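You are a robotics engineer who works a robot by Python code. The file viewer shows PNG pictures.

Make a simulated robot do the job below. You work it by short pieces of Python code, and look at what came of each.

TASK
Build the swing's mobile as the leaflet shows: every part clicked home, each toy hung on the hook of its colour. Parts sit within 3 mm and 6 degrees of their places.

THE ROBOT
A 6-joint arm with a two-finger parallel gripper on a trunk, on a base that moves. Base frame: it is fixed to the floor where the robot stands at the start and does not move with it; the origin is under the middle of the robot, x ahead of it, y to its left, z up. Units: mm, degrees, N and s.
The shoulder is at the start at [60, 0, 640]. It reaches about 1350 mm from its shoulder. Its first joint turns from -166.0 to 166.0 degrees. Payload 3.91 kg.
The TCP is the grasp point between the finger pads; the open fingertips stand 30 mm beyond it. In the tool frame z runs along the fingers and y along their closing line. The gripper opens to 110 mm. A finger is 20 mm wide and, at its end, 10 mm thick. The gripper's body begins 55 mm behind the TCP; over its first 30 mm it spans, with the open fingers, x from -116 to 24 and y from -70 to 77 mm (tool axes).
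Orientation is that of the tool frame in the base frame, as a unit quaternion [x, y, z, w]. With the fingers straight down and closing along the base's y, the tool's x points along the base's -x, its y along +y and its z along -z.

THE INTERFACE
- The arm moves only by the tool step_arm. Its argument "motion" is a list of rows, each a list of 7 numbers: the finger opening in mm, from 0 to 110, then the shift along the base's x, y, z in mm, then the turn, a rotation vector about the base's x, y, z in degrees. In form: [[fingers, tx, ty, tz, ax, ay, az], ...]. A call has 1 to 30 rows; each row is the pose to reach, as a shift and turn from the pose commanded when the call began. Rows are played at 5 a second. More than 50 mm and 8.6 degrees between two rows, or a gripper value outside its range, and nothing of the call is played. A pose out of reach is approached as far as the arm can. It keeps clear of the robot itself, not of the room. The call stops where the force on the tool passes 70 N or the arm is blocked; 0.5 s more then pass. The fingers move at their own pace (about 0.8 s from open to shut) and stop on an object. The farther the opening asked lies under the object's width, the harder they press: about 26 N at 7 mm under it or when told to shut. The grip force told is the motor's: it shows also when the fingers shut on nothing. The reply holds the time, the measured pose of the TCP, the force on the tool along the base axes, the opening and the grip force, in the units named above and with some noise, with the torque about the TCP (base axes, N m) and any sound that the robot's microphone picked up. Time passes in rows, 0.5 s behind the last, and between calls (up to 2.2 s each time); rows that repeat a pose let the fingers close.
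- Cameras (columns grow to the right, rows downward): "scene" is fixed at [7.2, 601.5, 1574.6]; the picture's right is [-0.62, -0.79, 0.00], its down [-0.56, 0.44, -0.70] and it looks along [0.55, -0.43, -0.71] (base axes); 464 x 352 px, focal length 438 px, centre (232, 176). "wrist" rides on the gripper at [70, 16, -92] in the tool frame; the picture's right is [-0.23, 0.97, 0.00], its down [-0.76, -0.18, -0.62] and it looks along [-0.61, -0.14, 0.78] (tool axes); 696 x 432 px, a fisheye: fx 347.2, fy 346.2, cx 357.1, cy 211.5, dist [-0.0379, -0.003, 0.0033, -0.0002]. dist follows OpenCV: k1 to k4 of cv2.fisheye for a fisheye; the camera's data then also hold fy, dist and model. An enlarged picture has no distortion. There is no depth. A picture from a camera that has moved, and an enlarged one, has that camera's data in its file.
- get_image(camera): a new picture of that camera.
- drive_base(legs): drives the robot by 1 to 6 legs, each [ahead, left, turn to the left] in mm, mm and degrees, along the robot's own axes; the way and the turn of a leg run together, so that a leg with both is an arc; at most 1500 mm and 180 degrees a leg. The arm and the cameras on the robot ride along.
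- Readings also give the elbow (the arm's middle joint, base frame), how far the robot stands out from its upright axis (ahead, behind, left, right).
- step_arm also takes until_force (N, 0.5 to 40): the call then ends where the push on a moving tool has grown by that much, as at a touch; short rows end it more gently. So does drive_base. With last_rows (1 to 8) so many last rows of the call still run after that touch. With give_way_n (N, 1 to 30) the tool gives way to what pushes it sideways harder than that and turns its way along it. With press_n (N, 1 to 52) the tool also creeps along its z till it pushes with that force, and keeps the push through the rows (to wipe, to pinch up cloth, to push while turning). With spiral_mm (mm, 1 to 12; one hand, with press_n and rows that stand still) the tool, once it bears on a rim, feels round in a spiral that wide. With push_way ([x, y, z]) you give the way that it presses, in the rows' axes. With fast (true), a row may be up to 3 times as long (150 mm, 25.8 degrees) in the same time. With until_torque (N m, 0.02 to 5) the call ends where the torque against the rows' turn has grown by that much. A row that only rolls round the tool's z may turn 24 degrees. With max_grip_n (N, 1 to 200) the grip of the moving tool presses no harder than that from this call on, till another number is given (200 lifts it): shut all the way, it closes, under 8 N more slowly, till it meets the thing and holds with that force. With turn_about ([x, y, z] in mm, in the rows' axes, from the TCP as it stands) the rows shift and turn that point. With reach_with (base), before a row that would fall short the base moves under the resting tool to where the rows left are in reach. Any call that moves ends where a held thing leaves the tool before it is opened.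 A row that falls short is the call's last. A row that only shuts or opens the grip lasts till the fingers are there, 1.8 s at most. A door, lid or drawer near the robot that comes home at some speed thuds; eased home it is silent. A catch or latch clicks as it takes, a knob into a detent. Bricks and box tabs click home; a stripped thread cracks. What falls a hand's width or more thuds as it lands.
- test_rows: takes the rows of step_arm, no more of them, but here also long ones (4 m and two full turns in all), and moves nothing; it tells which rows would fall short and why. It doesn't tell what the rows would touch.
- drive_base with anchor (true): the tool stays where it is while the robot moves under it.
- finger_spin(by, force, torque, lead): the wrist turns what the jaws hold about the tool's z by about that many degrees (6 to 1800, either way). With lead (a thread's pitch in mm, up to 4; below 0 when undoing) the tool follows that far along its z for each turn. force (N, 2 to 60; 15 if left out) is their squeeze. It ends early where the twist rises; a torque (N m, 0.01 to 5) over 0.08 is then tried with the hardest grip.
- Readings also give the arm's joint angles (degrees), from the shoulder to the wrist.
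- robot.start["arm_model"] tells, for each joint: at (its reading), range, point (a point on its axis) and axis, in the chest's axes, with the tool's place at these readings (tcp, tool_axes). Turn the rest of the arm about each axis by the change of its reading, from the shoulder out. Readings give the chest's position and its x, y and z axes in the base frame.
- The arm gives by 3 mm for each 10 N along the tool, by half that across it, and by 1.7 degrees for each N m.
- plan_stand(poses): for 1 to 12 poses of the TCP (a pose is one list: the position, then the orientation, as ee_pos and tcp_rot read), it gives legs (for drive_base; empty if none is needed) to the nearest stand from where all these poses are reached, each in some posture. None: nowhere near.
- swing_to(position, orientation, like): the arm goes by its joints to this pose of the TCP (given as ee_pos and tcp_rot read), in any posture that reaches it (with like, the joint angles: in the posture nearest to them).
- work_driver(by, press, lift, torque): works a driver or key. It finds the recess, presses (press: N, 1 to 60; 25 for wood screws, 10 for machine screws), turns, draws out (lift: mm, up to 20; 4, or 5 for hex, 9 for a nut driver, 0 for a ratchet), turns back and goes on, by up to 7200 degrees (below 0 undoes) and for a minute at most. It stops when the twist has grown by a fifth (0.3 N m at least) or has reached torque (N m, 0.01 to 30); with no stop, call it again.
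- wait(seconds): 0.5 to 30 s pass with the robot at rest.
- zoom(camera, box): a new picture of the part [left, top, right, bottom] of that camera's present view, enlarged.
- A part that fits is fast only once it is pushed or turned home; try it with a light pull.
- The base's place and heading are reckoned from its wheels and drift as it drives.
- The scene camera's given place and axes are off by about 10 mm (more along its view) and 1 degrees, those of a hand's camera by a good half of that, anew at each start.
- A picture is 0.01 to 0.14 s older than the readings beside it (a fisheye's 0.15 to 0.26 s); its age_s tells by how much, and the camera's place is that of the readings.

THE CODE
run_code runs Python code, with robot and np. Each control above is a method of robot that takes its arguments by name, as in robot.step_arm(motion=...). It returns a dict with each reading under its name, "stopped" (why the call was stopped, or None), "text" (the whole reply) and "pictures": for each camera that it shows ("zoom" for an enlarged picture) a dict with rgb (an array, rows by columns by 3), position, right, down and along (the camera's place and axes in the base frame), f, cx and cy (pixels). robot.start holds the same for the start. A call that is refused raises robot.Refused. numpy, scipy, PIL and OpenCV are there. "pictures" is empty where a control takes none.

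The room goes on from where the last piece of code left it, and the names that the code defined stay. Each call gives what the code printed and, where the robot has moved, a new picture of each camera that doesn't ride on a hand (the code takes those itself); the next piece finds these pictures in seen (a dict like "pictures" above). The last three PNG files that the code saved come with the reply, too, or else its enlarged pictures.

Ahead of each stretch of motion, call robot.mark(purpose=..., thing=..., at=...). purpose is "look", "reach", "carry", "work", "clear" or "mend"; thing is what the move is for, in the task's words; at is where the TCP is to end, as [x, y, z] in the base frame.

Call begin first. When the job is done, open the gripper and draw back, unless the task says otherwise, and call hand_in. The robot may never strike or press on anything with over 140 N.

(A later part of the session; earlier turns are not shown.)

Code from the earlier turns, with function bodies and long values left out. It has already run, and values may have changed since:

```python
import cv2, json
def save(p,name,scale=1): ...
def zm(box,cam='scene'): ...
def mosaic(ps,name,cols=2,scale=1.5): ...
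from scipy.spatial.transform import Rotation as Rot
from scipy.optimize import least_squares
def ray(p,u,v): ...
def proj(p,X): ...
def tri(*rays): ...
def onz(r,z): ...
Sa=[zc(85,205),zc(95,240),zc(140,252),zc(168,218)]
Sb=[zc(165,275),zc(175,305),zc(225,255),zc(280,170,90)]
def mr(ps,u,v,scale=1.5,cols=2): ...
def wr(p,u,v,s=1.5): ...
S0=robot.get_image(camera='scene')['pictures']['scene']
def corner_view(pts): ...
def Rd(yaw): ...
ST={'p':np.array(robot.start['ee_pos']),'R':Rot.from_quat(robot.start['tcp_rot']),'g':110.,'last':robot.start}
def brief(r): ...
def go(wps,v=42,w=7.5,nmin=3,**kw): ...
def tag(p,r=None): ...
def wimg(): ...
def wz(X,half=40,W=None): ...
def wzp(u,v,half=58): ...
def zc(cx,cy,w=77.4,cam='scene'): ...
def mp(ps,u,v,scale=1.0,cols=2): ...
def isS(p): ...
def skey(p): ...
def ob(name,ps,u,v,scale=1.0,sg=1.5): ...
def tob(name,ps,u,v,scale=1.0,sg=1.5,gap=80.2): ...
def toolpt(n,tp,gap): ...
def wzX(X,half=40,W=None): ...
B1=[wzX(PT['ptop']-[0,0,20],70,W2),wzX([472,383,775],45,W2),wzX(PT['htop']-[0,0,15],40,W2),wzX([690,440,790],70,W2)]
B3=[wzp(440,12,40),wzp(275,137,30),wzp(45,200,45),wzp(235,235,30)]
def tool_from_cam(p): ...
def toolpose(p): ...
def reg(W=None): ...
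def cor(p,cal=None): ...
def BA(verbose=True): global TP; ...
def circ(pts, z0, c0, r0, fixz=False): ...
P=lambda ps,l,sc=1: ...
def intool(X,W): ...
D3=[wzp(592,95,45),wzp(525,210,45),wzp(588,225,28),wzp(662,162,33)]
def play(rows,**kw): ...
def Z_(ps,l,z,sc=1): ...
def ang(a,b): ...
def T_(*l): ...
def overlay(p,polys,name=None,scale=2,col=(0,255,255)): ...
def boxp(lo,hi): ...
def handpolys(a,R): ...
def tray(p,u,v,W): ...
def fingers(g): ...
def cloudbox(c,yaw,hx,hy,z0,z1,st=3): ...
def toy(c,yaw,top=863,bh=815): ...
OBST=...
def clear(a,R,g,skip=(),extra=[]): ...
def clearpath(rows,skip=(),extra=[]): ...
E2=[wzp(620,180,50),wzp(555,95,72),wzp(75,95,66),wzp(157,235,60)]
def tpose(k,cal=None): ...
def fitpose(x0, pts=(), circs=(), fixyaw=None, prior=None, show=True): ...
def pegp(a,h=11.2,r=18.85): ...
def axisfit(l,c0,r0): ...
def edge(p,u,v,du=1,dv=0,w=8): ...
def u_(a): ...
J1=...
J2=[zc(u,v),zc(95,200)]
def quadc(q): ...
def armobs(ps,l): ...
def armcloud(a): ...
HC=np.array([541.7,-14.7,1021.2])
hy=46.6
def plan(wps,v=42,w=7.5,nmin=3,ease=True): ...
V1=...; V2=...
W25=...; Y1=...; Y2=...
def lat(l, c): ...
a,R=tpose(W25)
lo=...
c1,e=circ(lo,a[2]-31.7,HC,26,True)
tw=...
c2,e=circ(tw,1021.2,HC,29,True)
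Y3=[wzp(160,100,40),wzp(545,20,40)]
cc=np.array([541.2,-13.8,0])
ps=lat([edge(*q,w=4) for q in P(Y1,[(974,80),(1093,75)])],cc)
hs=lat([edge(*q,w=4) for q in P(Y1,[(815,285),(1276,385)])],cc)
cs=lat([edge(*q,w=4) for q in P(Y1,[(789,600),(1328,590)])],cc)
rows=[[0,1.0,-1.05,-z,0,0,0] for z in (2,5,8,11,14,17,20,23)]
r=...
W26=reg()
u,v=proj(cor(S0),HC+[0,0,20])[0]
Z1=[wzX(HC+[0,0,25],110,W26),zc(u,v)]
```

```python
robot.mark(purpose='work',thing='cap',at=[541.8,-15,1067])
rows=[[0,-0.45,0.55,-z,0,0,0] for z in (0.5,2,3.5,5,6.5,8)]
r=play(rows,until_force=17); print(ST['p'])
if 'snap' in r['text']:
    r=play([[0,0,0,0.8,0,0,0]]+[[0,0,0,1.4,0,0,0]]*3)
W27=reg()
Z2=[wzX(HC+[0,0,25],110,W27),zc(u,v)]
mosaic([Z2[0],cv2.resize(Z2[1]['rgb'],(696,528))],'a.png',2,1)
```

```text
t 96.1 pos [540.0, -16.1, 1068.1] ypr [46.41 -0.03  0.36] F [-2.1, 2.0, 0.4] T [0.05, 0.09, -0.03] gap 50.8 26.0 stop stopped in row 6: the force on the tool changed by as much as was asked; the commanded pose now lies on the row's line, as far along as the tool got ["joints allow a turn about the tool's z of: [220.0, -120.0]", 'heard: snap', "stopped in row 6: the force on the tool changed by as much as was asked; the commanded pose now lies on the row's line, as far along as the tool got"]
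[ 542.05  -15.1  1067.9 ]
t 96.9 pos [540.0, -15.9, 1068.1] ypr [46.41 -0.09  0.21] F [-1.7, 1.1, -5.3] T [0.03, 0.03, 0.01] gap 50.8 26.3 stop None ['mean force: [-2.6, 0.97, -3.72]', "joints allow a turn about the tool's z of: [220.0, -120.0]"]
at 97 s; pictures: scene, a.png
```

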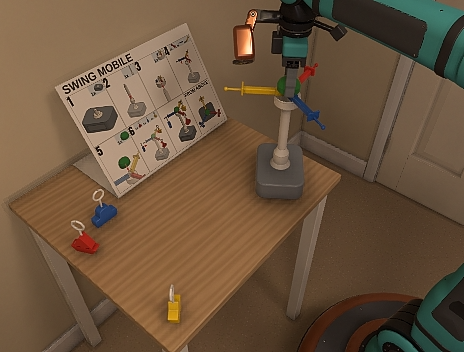

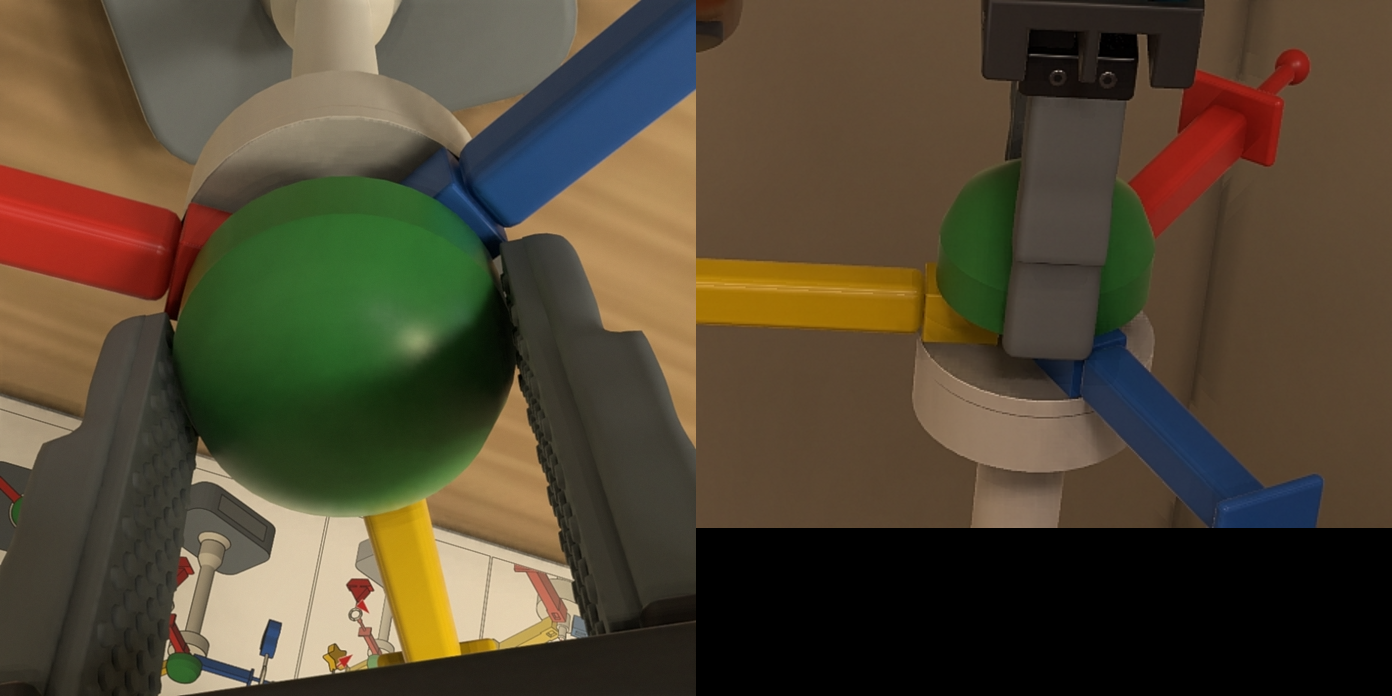

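```python
from scipy.ndimage import map_coordinates
def ringV(x,R_):
    Rr=Rot.from_euler('z',x[3],degrees=True)*Rot.from_euler('x',x[4] if len(x)>4 else 0,degrees=True)*Rot.from_euler('y',x[5] if len(x)>5 else 0,degrees=True)
    a=np.radians(np.arange(9)*45); return np.array(x[:3])+Rr.apply(np.c_[R_*np.cos(a),0*a,R_*np.sin(a)])
def ringedges(p,x,R_,rt,w):
    c=cor(p); V=ringV(x,R_); g=cv2.GaussianBlur(p['rgb'].astype(np.float32),(0,0),0.8); H,W_=g.shape[:2]; out=[]
    sil=[]
    for i in range(8):
        t=(V[i+1]-V[i]); t/=np.linalg.norm(t)
        for s in (.25,.5,.75):
            X=V[i]*(1-s)+V[i+1]*s; d=X-c['position']; d/=np.linalg.norm(d); n=np.cross(t,d)
            if np.linalg.norm(n)<.35: continue
            n/=np.linalg.norm(n)
            for sg in (1,-1):
                E=X+sg*rt*n; e=E-c['position']; e/=np.linalg.norm(e)
                D=np.linspace(V[:-1],V[1:],12).reshape(-1,3)-c['position']
                if np.linalg.norm(np.cross(D,e),axis=1).min()<rt*.9: continue
                uv=proj(c,[E,E+sg*n*1.0]); dv=uv[1]-uv[0]; tt=np.arange(-w,w+.01,.08)
                pts=uv[0]+tt[:,None]*dv
                if pts.min()<2 or pts[:,0].max()>W_-2 or pts[:,1].max()>H-2: continue
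                pr=np.stack([map_coordinates(g[...,k],[pts[:,1]-.5,pts[:,0]-.5],order=1) for k in range(3)],1)
                gr=np.linalg.norm(np.gradient(pr,axis=0),axis=1); k=np.argmax(gr)
                if 0<k<len(tt)-1: out.append((i,sg,ray(c,*pts[k]),pts[k]))
    return out
def fitring(ps,x0,R_=14.5,rt=2.6,free=False,ws=(2.2,1.5,1,.8),prior=None):
    x=np.array(x0,float); n=len(x); x00=x.copy()
    for w in ws:
        E=[(p,e) for p in ps for e in ringedges(p,x,R_,rt,w)]
        def f(y):
            V=ringV(y[:n],y[n] if free else R_); r=y[n+1] if free else rt; out=[]
            for p,(i,sg,(o,d),_) in E:
                nn=np.cross(V[i+1]-V[i],d); nn/=np.linalg.norm(nn); out.append((sg*(o-V[i])@nn-r))
            if prior is not None: out+=list((y[:n]-x00)*prior)
            return out
        s=least_squares(f,np.r_[x,[R_,rt]] if free else x,loss='soft_l1',f_scale=.25); x=s.x[:n]
        if free: R_,rt=s.x[n:]
    print('ring',x,R_,rt,len(E),np.median(np.abs(s.fun)).round(2)); return x,R_,rt
def ringov(p,x,R_): return cv2.resize(overlay(p,[ringV(x,R_)],None,1),(464,464) if not isS(p) else (464,352))
xc,Rr,rt=fitring([J1[2],Sa[0],J2[1]],[698.6,405.2,845.5,-78.2],free=True)
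xb,_,_=fitring([E2[1],Sa[1],B1[3]],[645.9,480,845.5,38],Rr,rt,free=True)
xs,_,_=fitring([V1[3],B3[0],D3[3],Sb[1]],[387,413,845.5,-42],Rr,rt,free=True)
mosaic([ringov(J1[2],xc,Rr),ringov(E2[1],xb,Rr),ringov(V1[3],xs,Rr),ringov(Sa[0],xc,Rr),ringov(Sa[1],xb,Rr),ringov(Sb[1],xs,Rr)],'a.png',3,1)
rb=Z_(Y3,[(153,314)],1028.3)[0]; bb=Z_(Y3,[(1203,72)],1028.3)[0]
print('balls wrist',rb,bb,'scene',Z_(Y2,[(594,83),(1126,447)],1028.3,1.5),Z_(V2,[(795,245)],1028.3,1.5),'model',[HC+137.5*u_(hy+a) for a in (-120,120,0)])
print(T_((Y3,1203,72),(Y2,1126,447,1.5)))
```

```text
ring [698.78 405.37 845.16 -79.38] 14.008982805385479 2.279897100223738 129 0.08
ring [645.23 479.53 845.79  36.1 ] 14.030713447755085 2.369801208403015 108 0.13
ring [387.82 412.78 844.98 -39.83] 13.971124460646758 2.4249298460734288 124 0.15
balls wrist [ 579.96 -147.33 1028.3 ] [ 408.53   16.67 1028.3 ] scene [[ 581.96 -147.51 1028.3 ]
 [ 407.91   18.35 1028.3 ]] [[ 637.41   85.55 1028.3 ]] model [array([ 580.98, -146.47, 1021.2 ]), array([ 407.94,   17.17, 1021.2 ]), array([ 636.17,   85.2 , 1021.2 ])]
(array([ 408.4 ,   17.26, 1027.41]), [0.2, 0.2])
at 97 s; pictures: a.png
```

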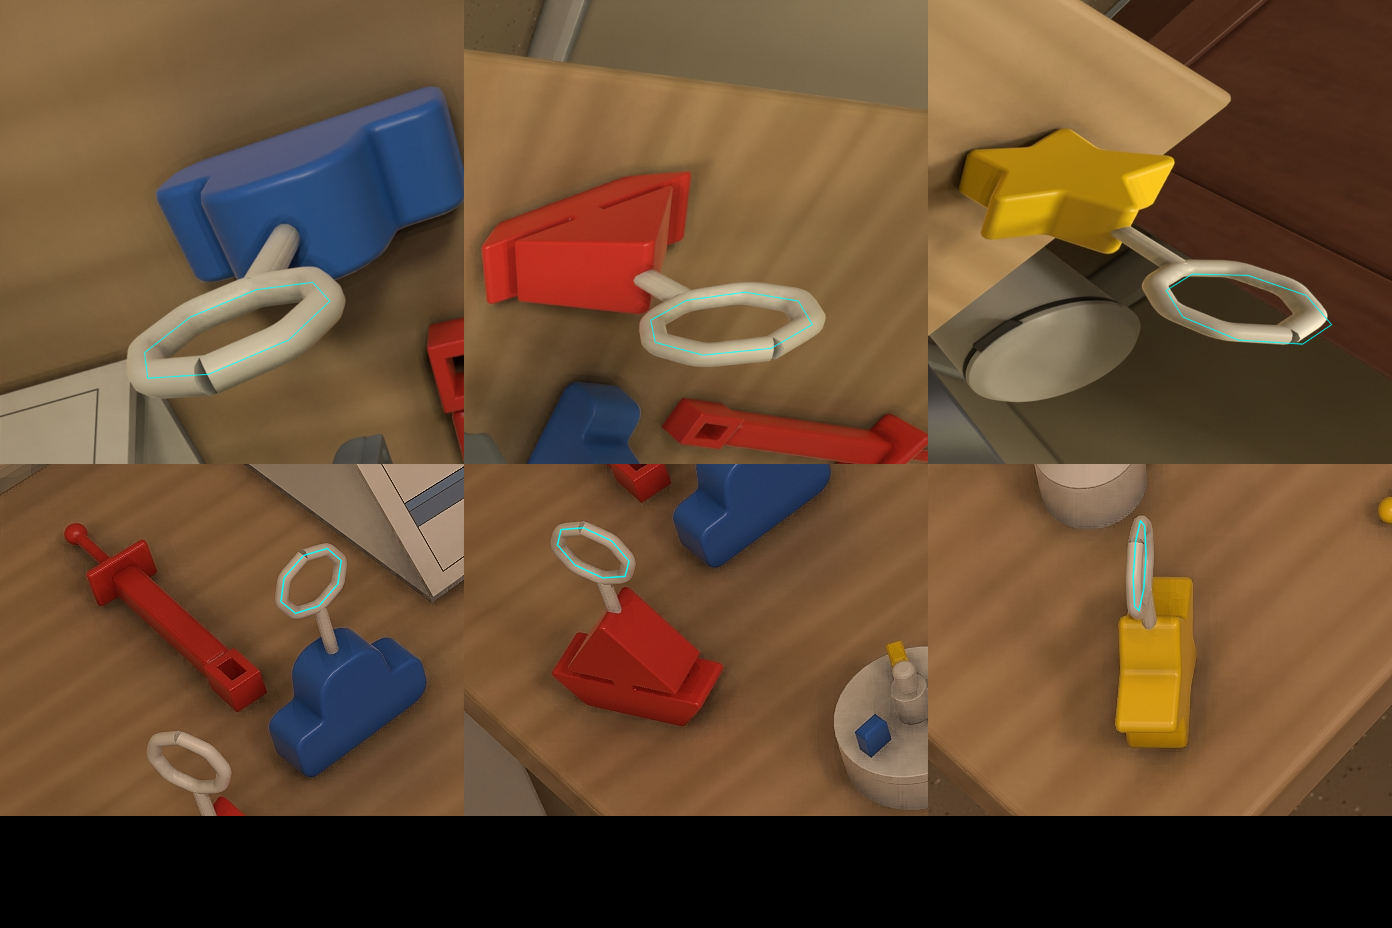

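```python
Rr,rt=14.0,2.35
OBST['capon']=np.vstack([cloudbox(HC,a,18.5,18.5,1036,1068) for a in (0,22,45,67)])
robot.mark(purpose='clear',thing='cap',at=[543,-5,1112])
r=play([[64,-0.4,0.2,0,0,0,0]])
p0=ST['p'].copy(); yb_=36.5-90
gb=np.array([645.5,479.7,861.])
rows=plan([(p0+[0,0,34],Rd(hy),66),(p0+[8,40,48],Rd(hy-10),62),([600,290,1050],Rd(-15),54),(gb+[-4,-18,90],Rd(yb_+5),52),(gb+[0,0,44],Rd(yb_),52)],w=8.2)
cp=clearpath(rows); print(len(rows),cp,robot.test_rows(motion=rows.tolist())['text'],clear(gb,Rd(yb_),50))
robot.mark(purpose='reach',thing='red toy',at=gb.tolist())
if all(v[0]>15 or v[1]==0 for v in cp.values()):
    r=play(rows)
    W28=reg(); save(W28,'a.png',1.5)
    u,v=proj(cor(S0),xb[:3])[0]
    AA=[wzX(xb[:3]-[0,0,12],75,W28),zc(u,v)]
    x,_,_=fitring([AA[0]],xb,Rr,rt,prior=np.array([0,0,3,0])); print(intool(x[:3],W28),tpose(W28)[0])
    mosaic([overlay(AA[0],[ringV(x,Rr)],None,1),cv2.resize(AA[1]['rgb'],(696,528))],'b.png',2,1)
```

```text
t 97.9 pos [540.9, -15.7, 1068.0] ypr [46.41  0.06  0.15] F [0.2, -0.5, -0.7] T [0.0, -0.02, 0.02] gap 63.7 0.0 stop None ["joints allow a turn about the tool's z of: [220.0, -120.0]"]
18 {'post': (32.6, 0), 'hub': (15.2, 0), 'redarm': (9.7, 0), 'bluearm': (9.7, 0), 'yellowarm': (26.9, 0), 'capon': (4.7, 1), 'boat': (14.2, 17)} every row is in reach {'boat': 6.6}
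at 98 s; pictures: scene
```

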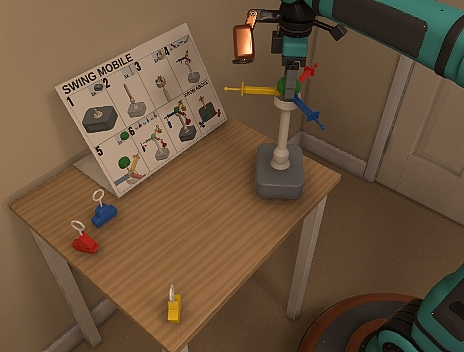

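```python
rows=plan([(p0+[0,0,38],Rd(hy),66),(p0+[8,40,54],Rd(hy-10),62),([600,290,1050],Rd(-15),54),(gb+[-4,-18,90],Rd(yb_+5),52),(gb+[0,0,44],Rd(yb_),52)],w=8.2)
cp=clearpath(rows); print(len(rows),cp)
r=play(rows)
W28=reg(); save(W28,'a.png',1.5)
u,v=proj(cor(S0),xb[:3])[0]
AA=[wzX(xb[:3]-[0,0,12],75,W28),zc(u,v)]
x,_,_=fitring([AA[0]],xb,Rr,rt,prior=np.array([0,0,3,0])); print(intool(x[:3],W28),tpose(W28)[0])
mosaic([overlay(AA[0],[ringV(x,Rr)],None,1),cv2.resize(AA[1]['rgb'],(696,528))],'b.png',2,1)
```

```text
18 {'post': (32.7, 0), 'hub': (15.3, 0), 'redarm': (9.8, 0), 'bluearm': (9.7, 0), 'yellowarm': (26.9, 0), 'capon': (5.3, 1), 'boat': (14.2, 17)}
t 102.6 pos [645.6, 478.5, 905.6] ypr [-53.74  -0.31  -0.1 ] F [0.9, 1.0, -0.4] T [0.0, -0.03, 0.0] gap 53.2 0.1 stop None ["joints allow a turn about the tool's z of: [80.0, -260.0]"]
ring [645.6  478.58 845.8   37.01] 14.0 2.35 45 0.11
[-0.43 -0.69 58.8 ] [645.92 479.6  904.6 ]
at 103 s; pictures: scene, a.png, b.png
```

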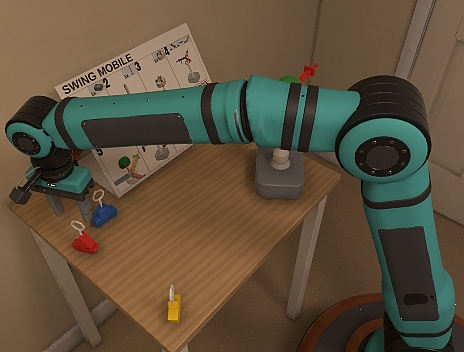

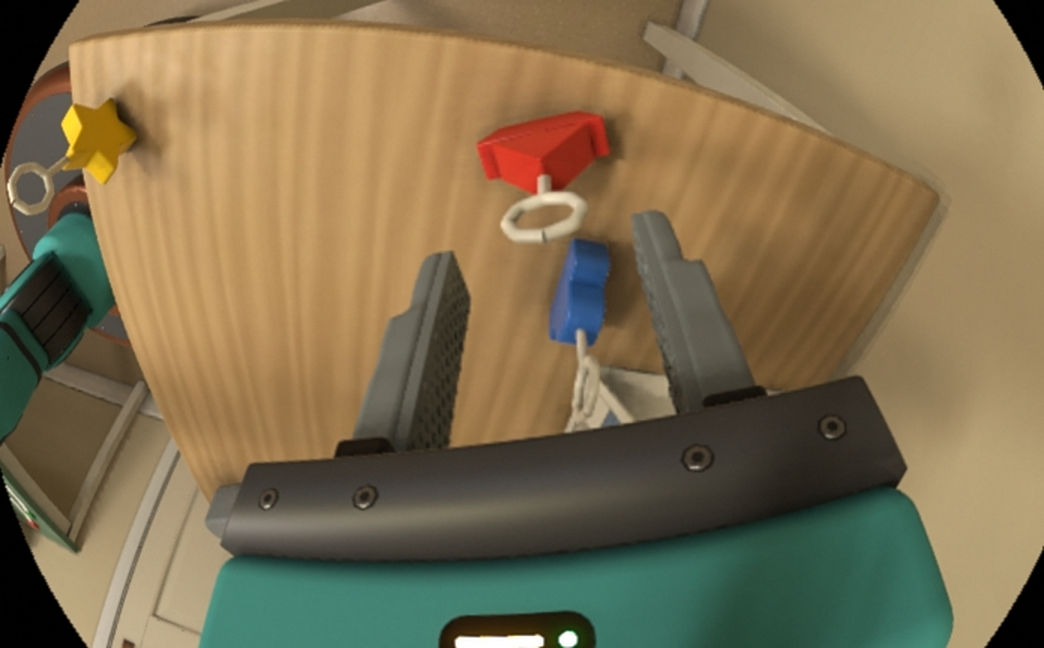

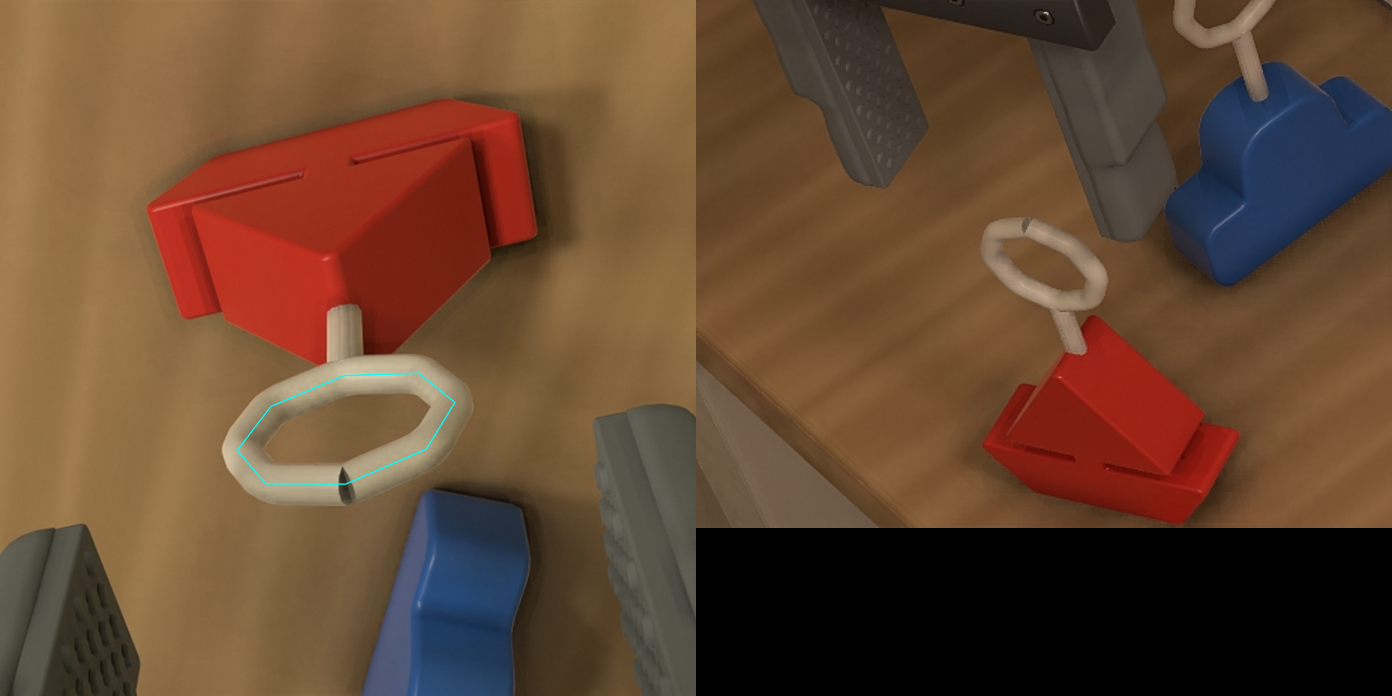

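```python
robot.mark(purpose='reach',thing='red toy',at=[645.3,479,861])
r=go([(ST['p']+[-0.3,-0.7,-44],Rd(-53.2),42)],v=22)
r=play([[0,0,0,0,0,0,0]])
W29=reg()
AB=[wzX(xb[:3],85,W29),zc(u,v)]
x29,_,_=fitring([AB[0]],[645.4,479,845.6,36.8,0,0],Rr,rt,prior=np.array([0,0,3,0,.3,0])); print(intool(x29[:3],W29),tpose(W29)[0])
mosaic([overlay(AB[0],[ringV(x29,Rr)],None,1),cv2.resize(AB[1]['rgb'],(696,528))],'b.png',2,1)
```

```text
t 103.9 pos [646.2, 478.9, 860.4] ypr [-53.23  -0.26  -0.26] F [-0.7, 1.1, -0.3] T [0.02, -0.01, 0.01] gap 42.7 0.0 stop None ["joints allow a turn about the tool's z of: [80.0, -260.0]"]
t 104.6 pos [646.5, 478.6, 860.8] ypr [-53.23  -0.31  -0.1 ] F [-0.4, -0.1, 0.6] T [-0.01, 0.03, -0.01] gap 31.8 26.2 stop None ['mean force: [-0.04, 0.0, 0.11]', "joints allow a turn about the tool's z of: [80.0, -260.0]"]
ring [645.5  480.1  845.6   37.08   0.09  -0.66] 14.0 2.35 48 0.12
[ 1.17  0.06 15.22] [646.17 479.23 860.83]
at 105 s; pictures: scene, b.png
```

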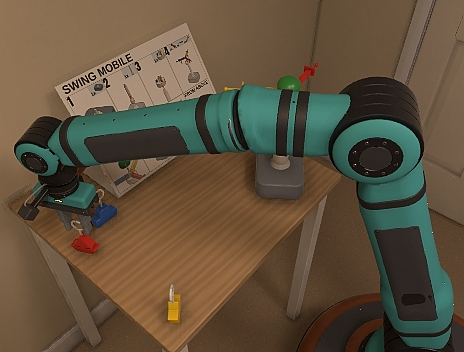

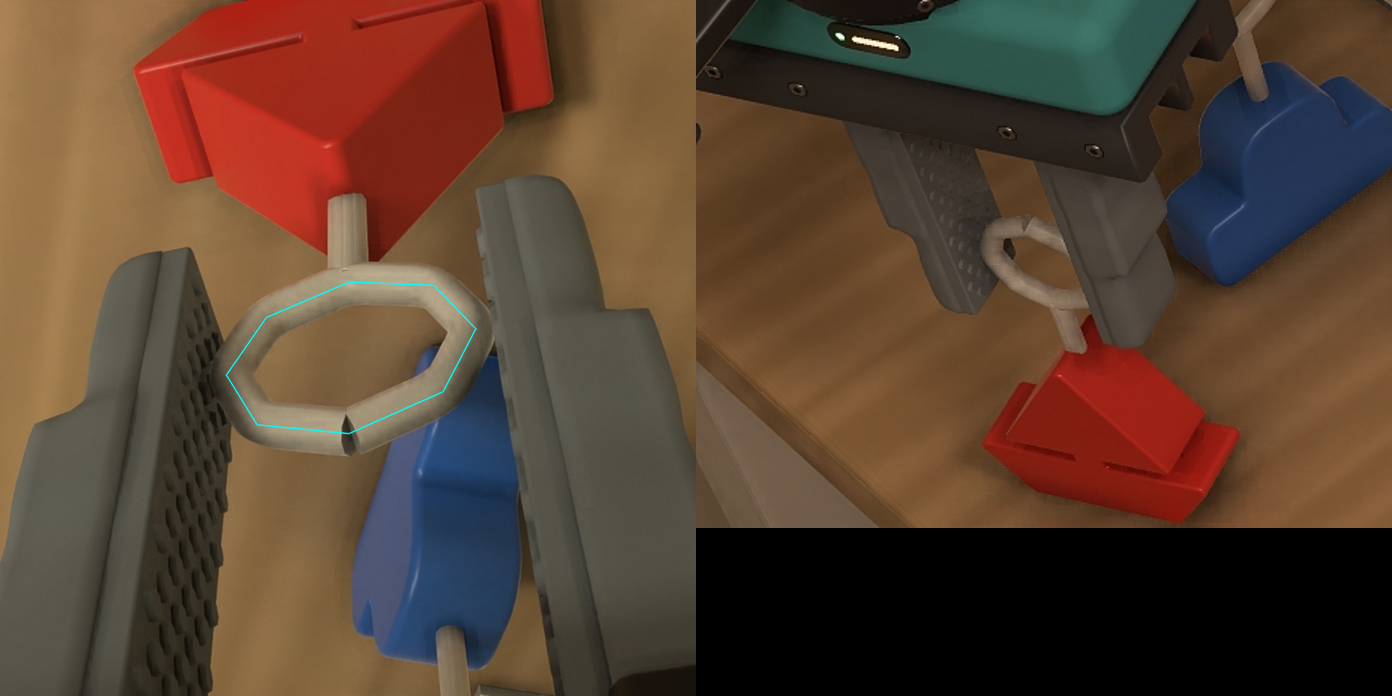

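```python
TOYBOX=[([-3,-17,-2],[3,17,45]),([-11,-33,45],[11,33,101])]
ya=hy-120; HZ=1028.0
def hookpt(a,r,side=0,z=HZ+15.2): q=HC+r*u_(a)+side*u_(a+90); q[2]=z; return q
p0=ST['p'].copy()
rows=plan([(p0+[0,0,60],Rd(-53.2),0),([652,455,1000],Rd(-55),0),([700,270,1045],Rd(-60),0),([722,70,1046],Rd(-66),0),(hookpt(ya,125,125),Rd(-71),0),(hookpt(ya,166,50),Rd(ya),0),(hookpt(ya,163,0),Rd(ya),0)],v=38)
cp=clearpath(rows,skip=('boat',),extra=TOYBOX); print(len(rows),cp,robot.test_rows(motion=rows.tolist())['text'])
```

```text
26 {'cloud': (44.8, 2), 'redarm': (11.2, 25)} every row is in reach
at 105 s; pictures: scene
```

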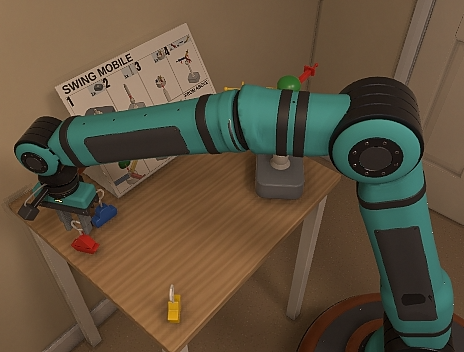

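```python
robot.mark(purpose='carry',thing='red toy',at=hookpt(ya,119,0,HZ+15.2-8).tolist())
r=play(rows); del OBST['boat']
W30=reg(); save(W30,'a.png',1.5)
a,R=tpose(W30); rc=a+R.apply([1,0,15.2])
u,v=proj(cor(S0),rc-[0,0,15])[0]
AC=[wzX(rc+R.apply([10,0,0]),95,W30),zc(u,v)]
x30,_,_=fitring([AC[0]],[*rc,ya+90,0,0],Rr,rt,ws=(3,2,1.5,1,.8)); print(intool(x30[:3],W30),a)
mosaic([overlay(AC[0],[ringV(x30,Rr),[HC+137.7*u_(ya)+[0,0,6.8]]],None,1),overlay(AC[1],[ringV(x30,Rr),[HC+137.7*u_(ya)+[0,0,6.8]]],None,1.5)],'b.png',2,1)
```

```text
t 110.8 pos [588.3, -172.0, 1042.1] ypr [-73.58   0.07   0.09] F [0.9, -0.1, 0.3] T [-0.03, 0.01, 0.01] gap 31.8 25.4 stop None ["joints allow a turn about the tool's z of: [110.0, -220.0]"]
ring [ 588.1  -170.36 1026.66   16.43   -0.09    1.61] 14.0 2.35 46 0.12
[ 0.83  0.06 15.68] [ 588.29 -171.23 1042.34]
at 111 s; pictures: scene, a.png, b.png
```

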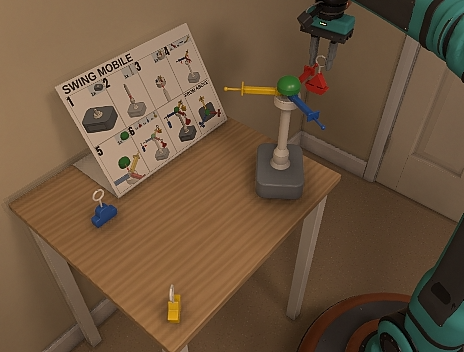

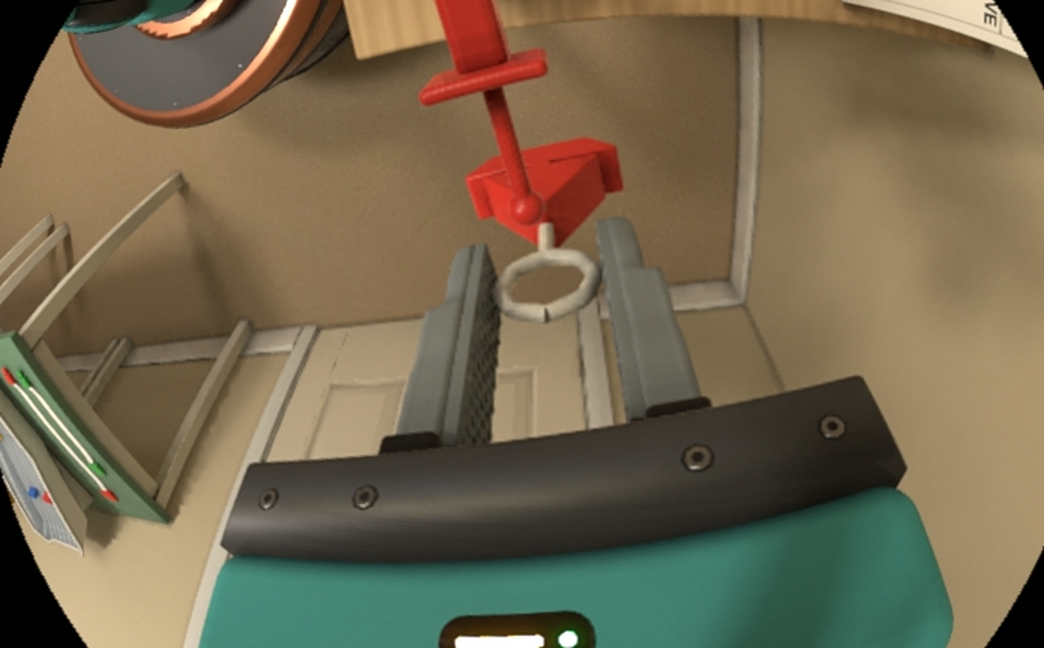

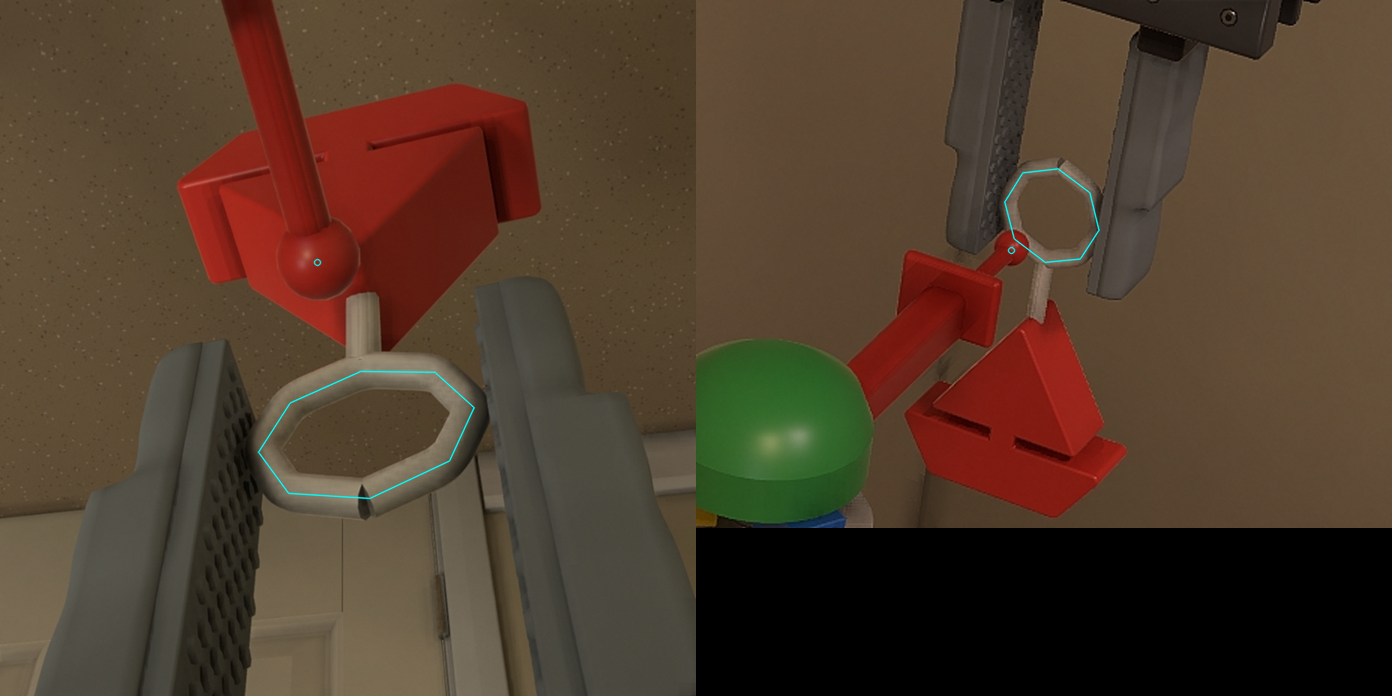

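```python
def thread(a,dr,dz,side=0,drop=8.3):
    e=-u_(a); s=side*u_(a+90)
    rows=[[0,*(e*dr*t+s*min(1,t*6)+[0,0,dz*min(1,t*6)-z]),0,0,0] for t,z in [(.15,0),(.35,0),(.55,0),(.75,0),(.92,2),(1,5),(1,drop-1),(1,drop)]]
    return play(rows,until_force=4)
robot.mark(purpose='carry',thing='red toy',at=(ST['p']-43*u_(ya)+[0,0,-6.8]).tolist())
r=thread(ya,43,1.5)
W31=reg(); a,R=tpose(W31); rc=a+R.apply([1,0,15.5])
u,v=proj(cor(S0),rc-[0,0,15])[0]
AD=[wzX(rc,95,W31),zc(u,v)]
mosaic([AD[0],cv2.resize(AD[1]['rgb'],(696,528))],'b.png',2,1)
```

```text
t 113.4 pos [575.7, -129.1, 1035.9] ypr [-73.58   0.07   0.09] F [-0.3, -0.5, -0.3] T [0.0, -0.01, -0.02] gap 31.8 26.0 stop None ["joints allow a turn about the tool's z of: [110.0, -230.0]"]
at 113 s; pictures: scene, b.png
```

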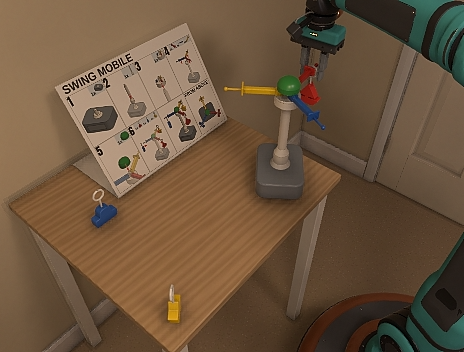

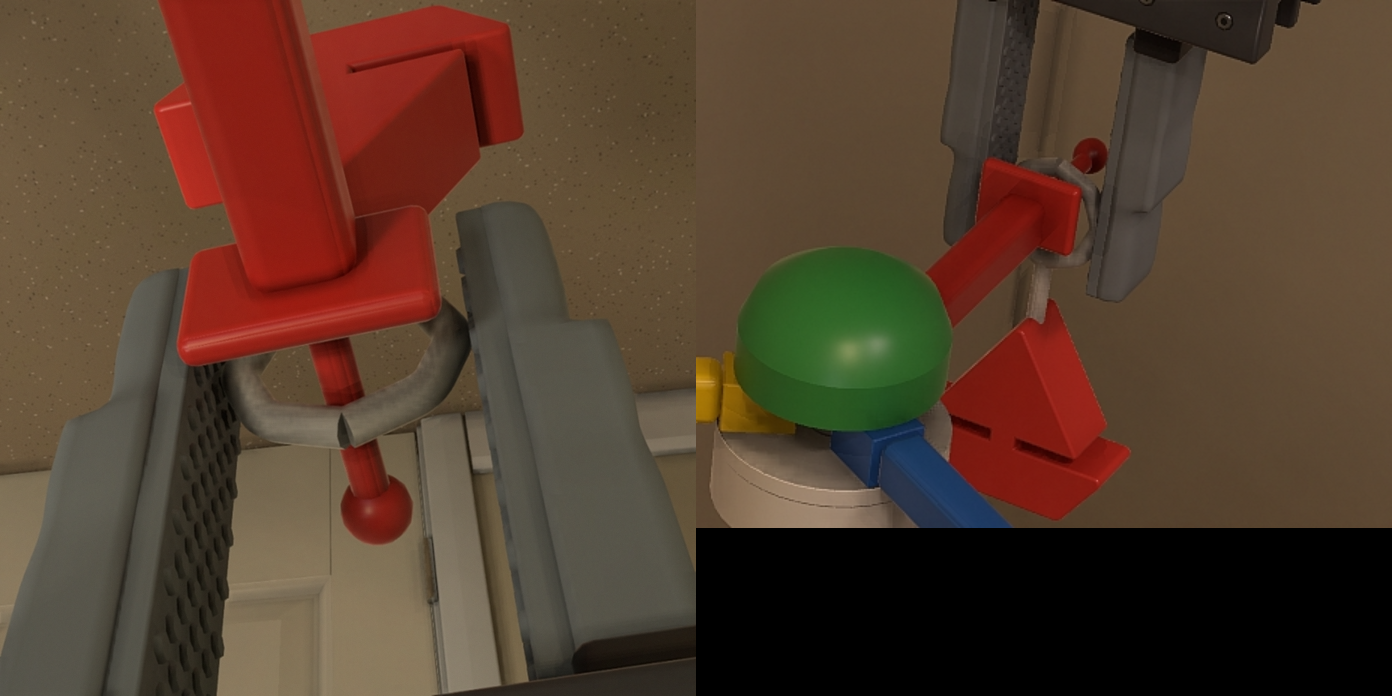

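```python
robot.mark(purpose='clear',thing='red toy',at=[578,-125,1100])
r=play([[38,0,0,0,0,0,0],[46,0,0,0,0,0,0],[52,0,0,0,0,0,0]])
u,v=proj(cor(S0),rc-[0,0,15])[0]; AE=[wzX(rc,95),zc(u,v)]
mosaic([AE[0],cv2.resize(AE[1]['rgb'],(696,528))],'c.png',2,1)
OBST['boath']=np.vstack([cloudbox(hookpt(ya,119),ya+90,32,11,933,990),cloudbox(hookpt(ya,119),ya+90,17,3,990,1037)])
p0=ST['p'].copy(); yc=xc[3]+90
gc=np.array([xc[0],xc[1],860.5])
rows=plan([(p0+[0,0,48],Rd(ya),54),(p0+[14,40,74],Rd(ya+12),54),([655,160,1085],Rd(-28),52),(gc+[-6,-30,105],Rd(yc-6),52),(gc+[0,0,44],Rd(yc),52)],w=8.2)
cp=clearpath(rows); print(len(rows),cp,robot.test_rows(motion=rows.tolist())['text'],clear(gc,Rd(yc),44))
```

```text
t 114.7 pos [576.3, -129.3, 1035.8] ypr [-73.49  -0.09   0.07] F [-0.6, -0.5, -0.3] T [-0.03, 0.01, -0.05] gap 51.9 0.0 stop None ['mean force: [-0.35, 0.15, 0.23]', "joints allow a turn about the tool's z of: [110.0, -230.0]"]
20 {'redarm': (13.4, 0), 'boath': (9.1, 0), 'capon': (15.8, 5), 'yellowarm': (25.1, 8), 'cloud': (13.6, 19)} every row is in reach {'cloud': 3.2}
at 115 s; pictures: scene, c.png
```

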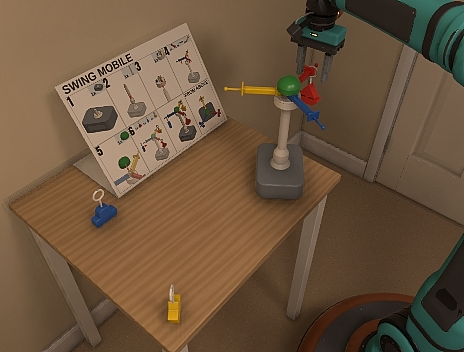

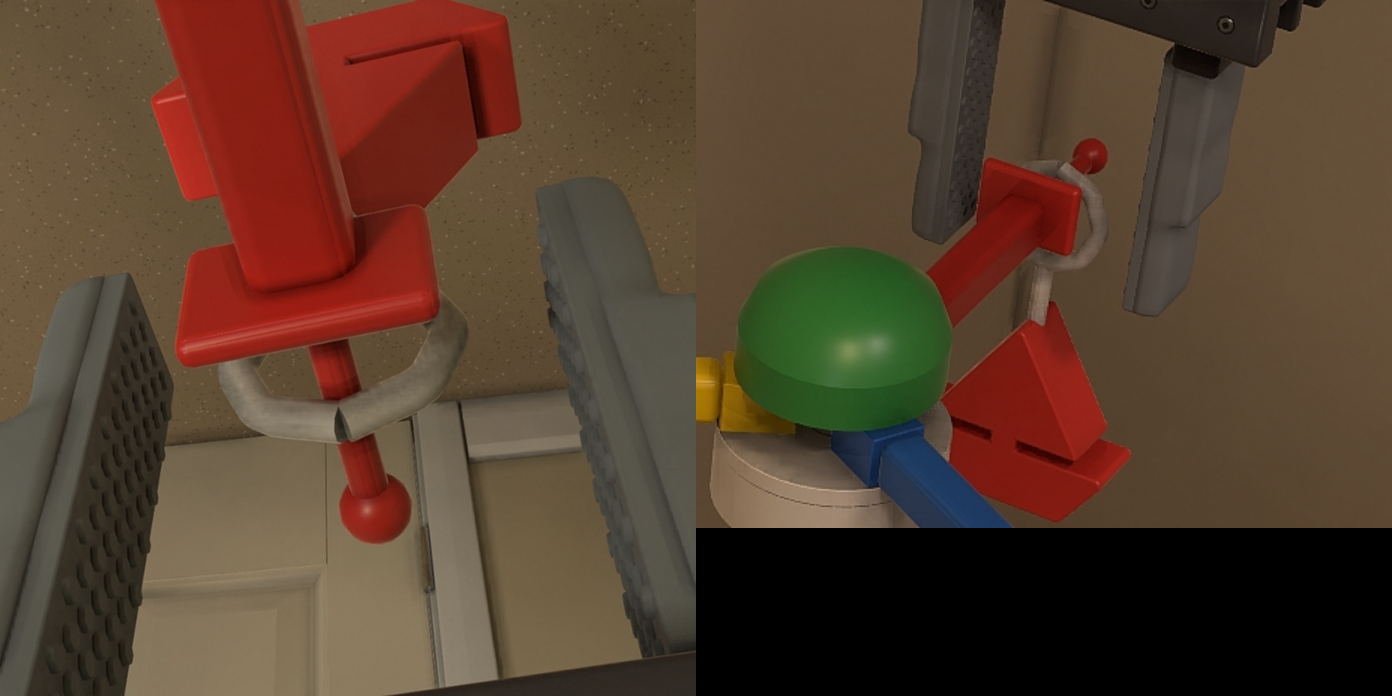

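```python
rows=plan([(p0+[0,0,52],Rd(ya),54),(p0+[22,38,82],Rd(ya+12),54),([662,160,1090],Rd(-28),52),(gc+[-6,-30,105],Rd(yc-6),52),(gc+[0,0,44],Rd(yc),52)],w=8.2)
print(len(rows),clearpath(rows))
robot.mark(purpose='reach',thing='blue toy',at=gc.tolist())
r=play(rows)
W32=reg(); save(W32,'a.png',1.5)
u,v=proj(cor(S0),xc[:3])[0]
BA_=[wzX(xc[:3]-[0,0,12],75,W32),zc(u,v)]
x,_,_=fitring([BA_[0]],xc,Rr,rt,prior=np.array([0,0,3,0])); print(intool(x[:3],W32),tpose(W32)[0])
mosaic([overlay(BA_[0],[ringV(x,Rr)],None,1),cv2.resize(BA_[1]['rgb'],(696,528))],'b.png',2,1)
```

```text
20 {'redarm': (13.4, 0), 'boath': (9.1, 0), 'capon': (29.2, 5), 'yellowarm': (32.3, 8), 'cloud': (13.6, 19)}
t 119.9 pos [697.8, 405.0, 904.6] ypr [10.44 -0.1  -0.12] F [0.1, -0.3, -0.4] T [0.02, 0.04, -0.01] gap 52.0 0.1 stop None ["joints allow a turn about the tool's z of: [150.0, -190.0]"]
ring [698.91 404.4  845.16 -79.1 ] 14.0 2.35 45 0.08
[ 0.15 -0.7  59.06] [698.83 405.45 904.21]
at 120 s; pictures: scene, a.png, b.png
```

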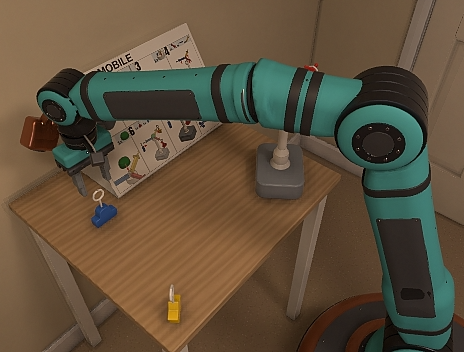

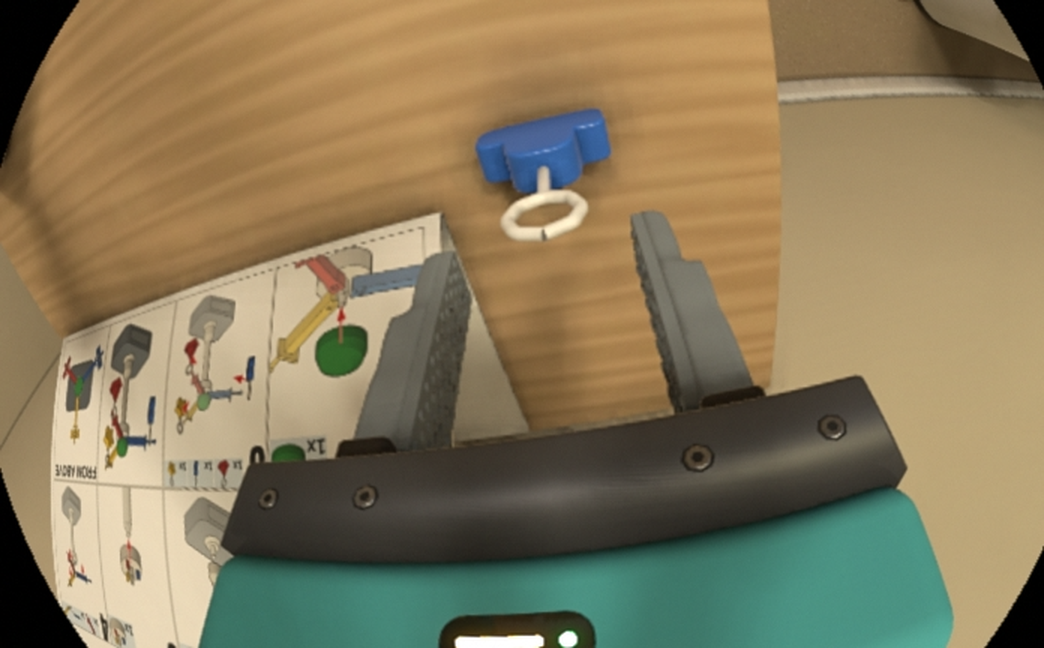

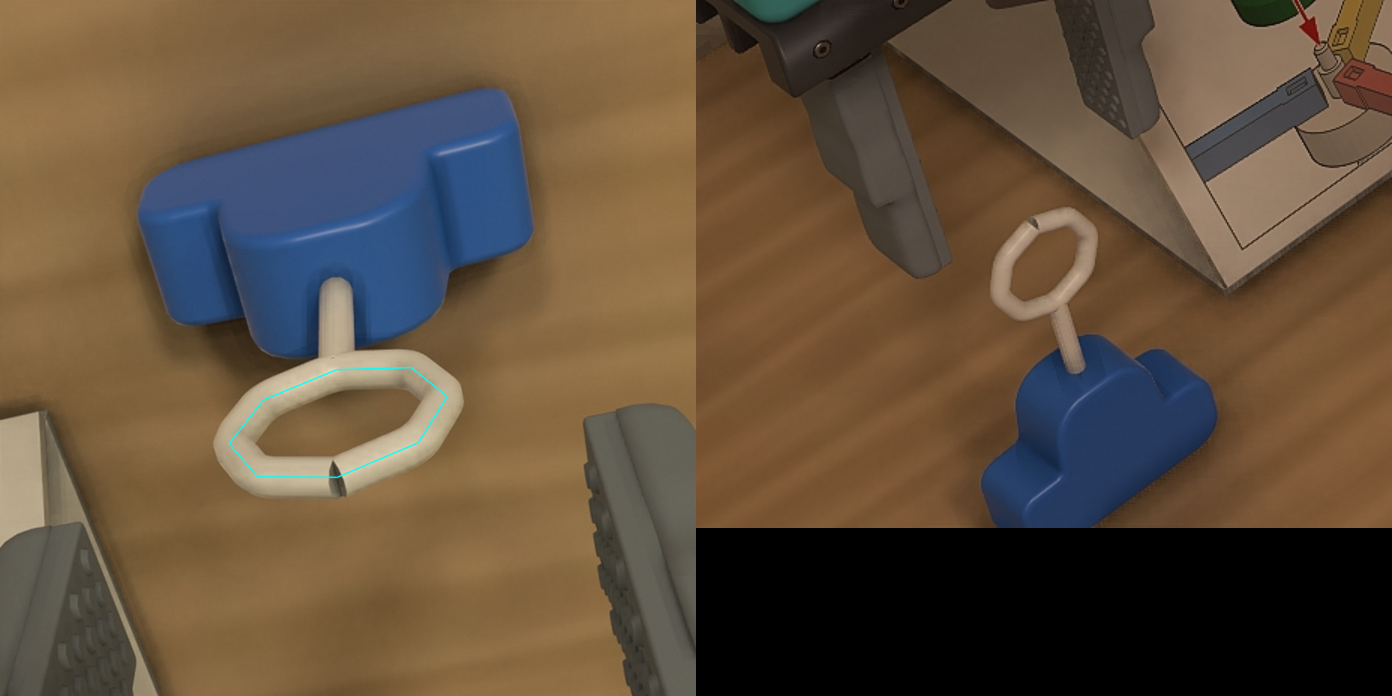

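```python
robot.mark(purpose='reach',thing='blue toy',at=[698.8,404.7,860.5])
r=go([(ST['p']+[0.1,-0.7,-44],Rd(10.8),42)],v=22)
r=play([[0,0,0,0,0,0,0]])
W33=reg()
BB=[wzX(xc[:3],85,W33),zc(u,v)]
x33,_,_=fitring([BB[0]],[*xc,0,0],Rr,rt,prior=np.array([0,0,3,0,.3,0])); print(intool(x33[:3],W33),tpose(W33)[0])
mosaic([overlay(BB[0],[ringV(x33,Rr)],None,1),cv2.resize(BB[1]['rgb'],(696,528))],'b.png',2,1)
ab=hy+120; yb2=ab-180; p0=ST['p'].copy(); HZ=1028.5
rows=plan([(p0+[-2,0,50],Rd(10.8),0),([640,365,985],Rd(7),0),([480,220,1042],Rd(-5),0),(hookpt(ab,164,-60,1044),Rd(yb2),0),(hookpt(ab,163,0,1044),Rd(yb2),0)],v=38)
cp=clearpath(rows,skip=('cloud',),extra=TOYBOX); print(len(rows),cp,robot.test_rows(motion=rows.tolist())['text'])
```

```text
t 121.1 pos [697.9, 403.7, 859.6] ypr [10.91 -0.23 -0.02] F [0.3, -0.9, -0.3] T [0.0, 0.0, 0.01] gap 42.7 0.1 stop None ["joints allow a turn about the tool's z of: [150.0, -190.0]"]
t 121.8 pos [698.4, 404.0, 859.4] ypr [10.91 -0.22 -0.14] F [-0.8, -0.7, -0.2] T [-0.03, -0.04, 0.0] gap 31.5 25.6 stop None ['mean force: [-0.18, 0.05, 0.04]', "joints allow a turn about the tool's z of: [150.0, -190.0]"]
ring [700.17 404.52 845.18 -79.21  -0.42  -0.01] 14.0 2.35 47 0.13
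[-1.08 -0.06 14.78] [699.06 404.42 859.96]
19 {'leaflet': (32.2, 0), 'bluearm': (11.0, 18), 'capon': (35.9, 18)} every row is in reach
at 122 s; pictures: scene, b.png
```

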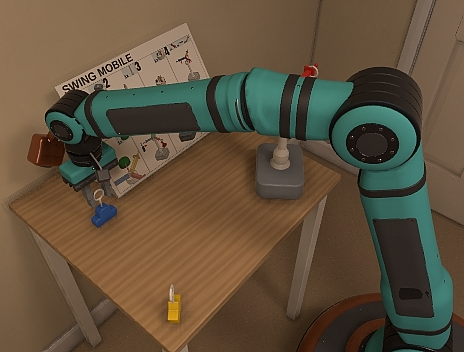

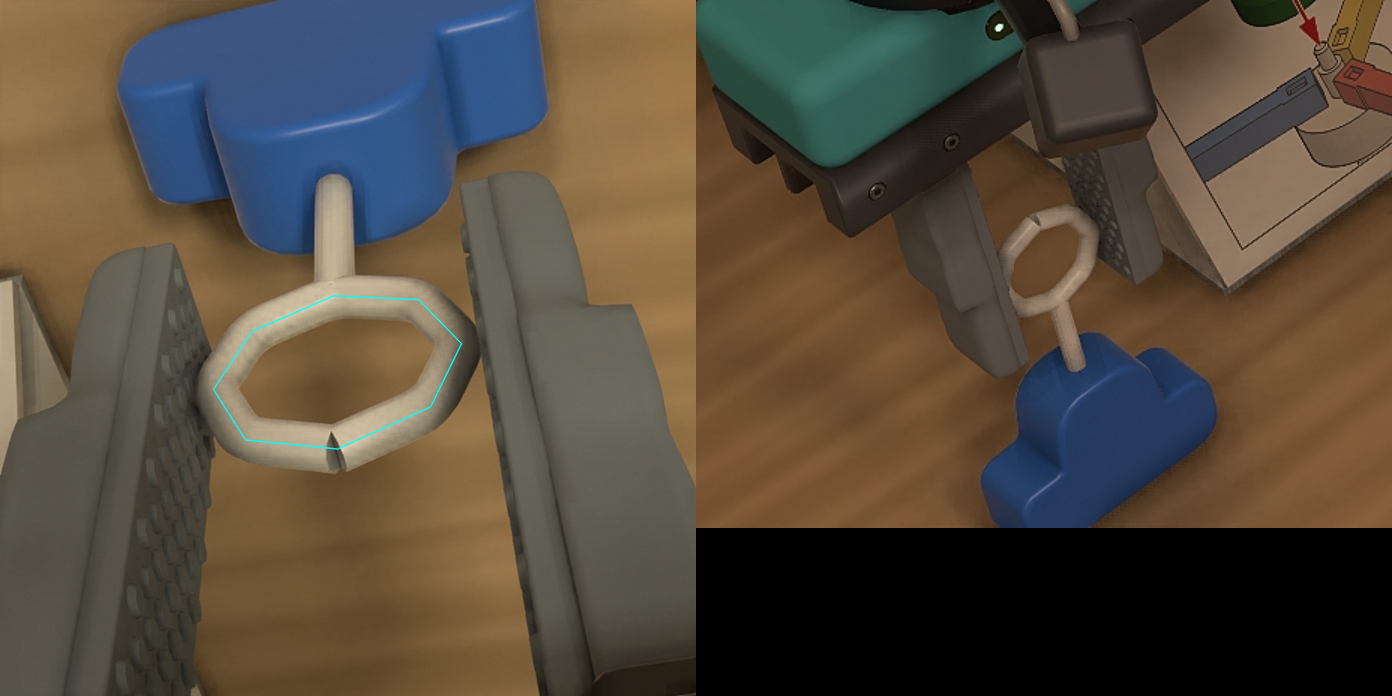

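```python
robot.mark(purpose='carry',thing='blue toy',at=hookpt(ab,120,0,1035.5).tolist())
r=play(rows); del OBST['cloud']
def lookring(a_,name,tx=0):
    W=reg(); save(W,'a.png',1.5)
    a,R=tpose(W); rc=a+R.apply([tx,0,15.2])
    u,v=proj(cor(S0),rc-[0,0,15])[0]
    I=[wzX(rc,105,W),zc(u,v)]
    x,_,_=fitring([I[0]],[*rc,a_+90,0,0],Rr,rt,ws=(3,2,1.5,1,.8)); print(intool(x[:3],W),a,'r',(x[:3]-HC)@u_(a_),'side',(x[:3]-HC)@u_(a_+90))
    ball=[HC+137.7*u_(a_)+[0,0,7.1]]
    mosaic([overlay(I[0],[ringV(x,Rr),ball],None,1),overlay(I[1],[ringV(x,Rr),ball],None,1.5)],name,2,1)
    return W,I,x
W34,BC,x34=lookring(ab,'b.png',-1)
```

```text
t 126.6 pos [383.3, 23.2, 1043.5] ypr [-13.44   0.     0.  ] F [-0.7, -0.7, 0.7] T [-0.01, -0.04, 0.03] gap 31.5 26.3 stop None ["joints allow a turn about the tool's z of: [150.0, -190.0]"]
ring [ 384.71   22.68 1028.34  256.24   -1.27    0.78] 14.0 2.35 46 0.11
[-1.42 -0.03 15.18] [ 383.36   23.06 1043.52] r 161.37844935787064 side 0.02381100333733845
at 127 s; pictures: scene, a.png, b.png
```

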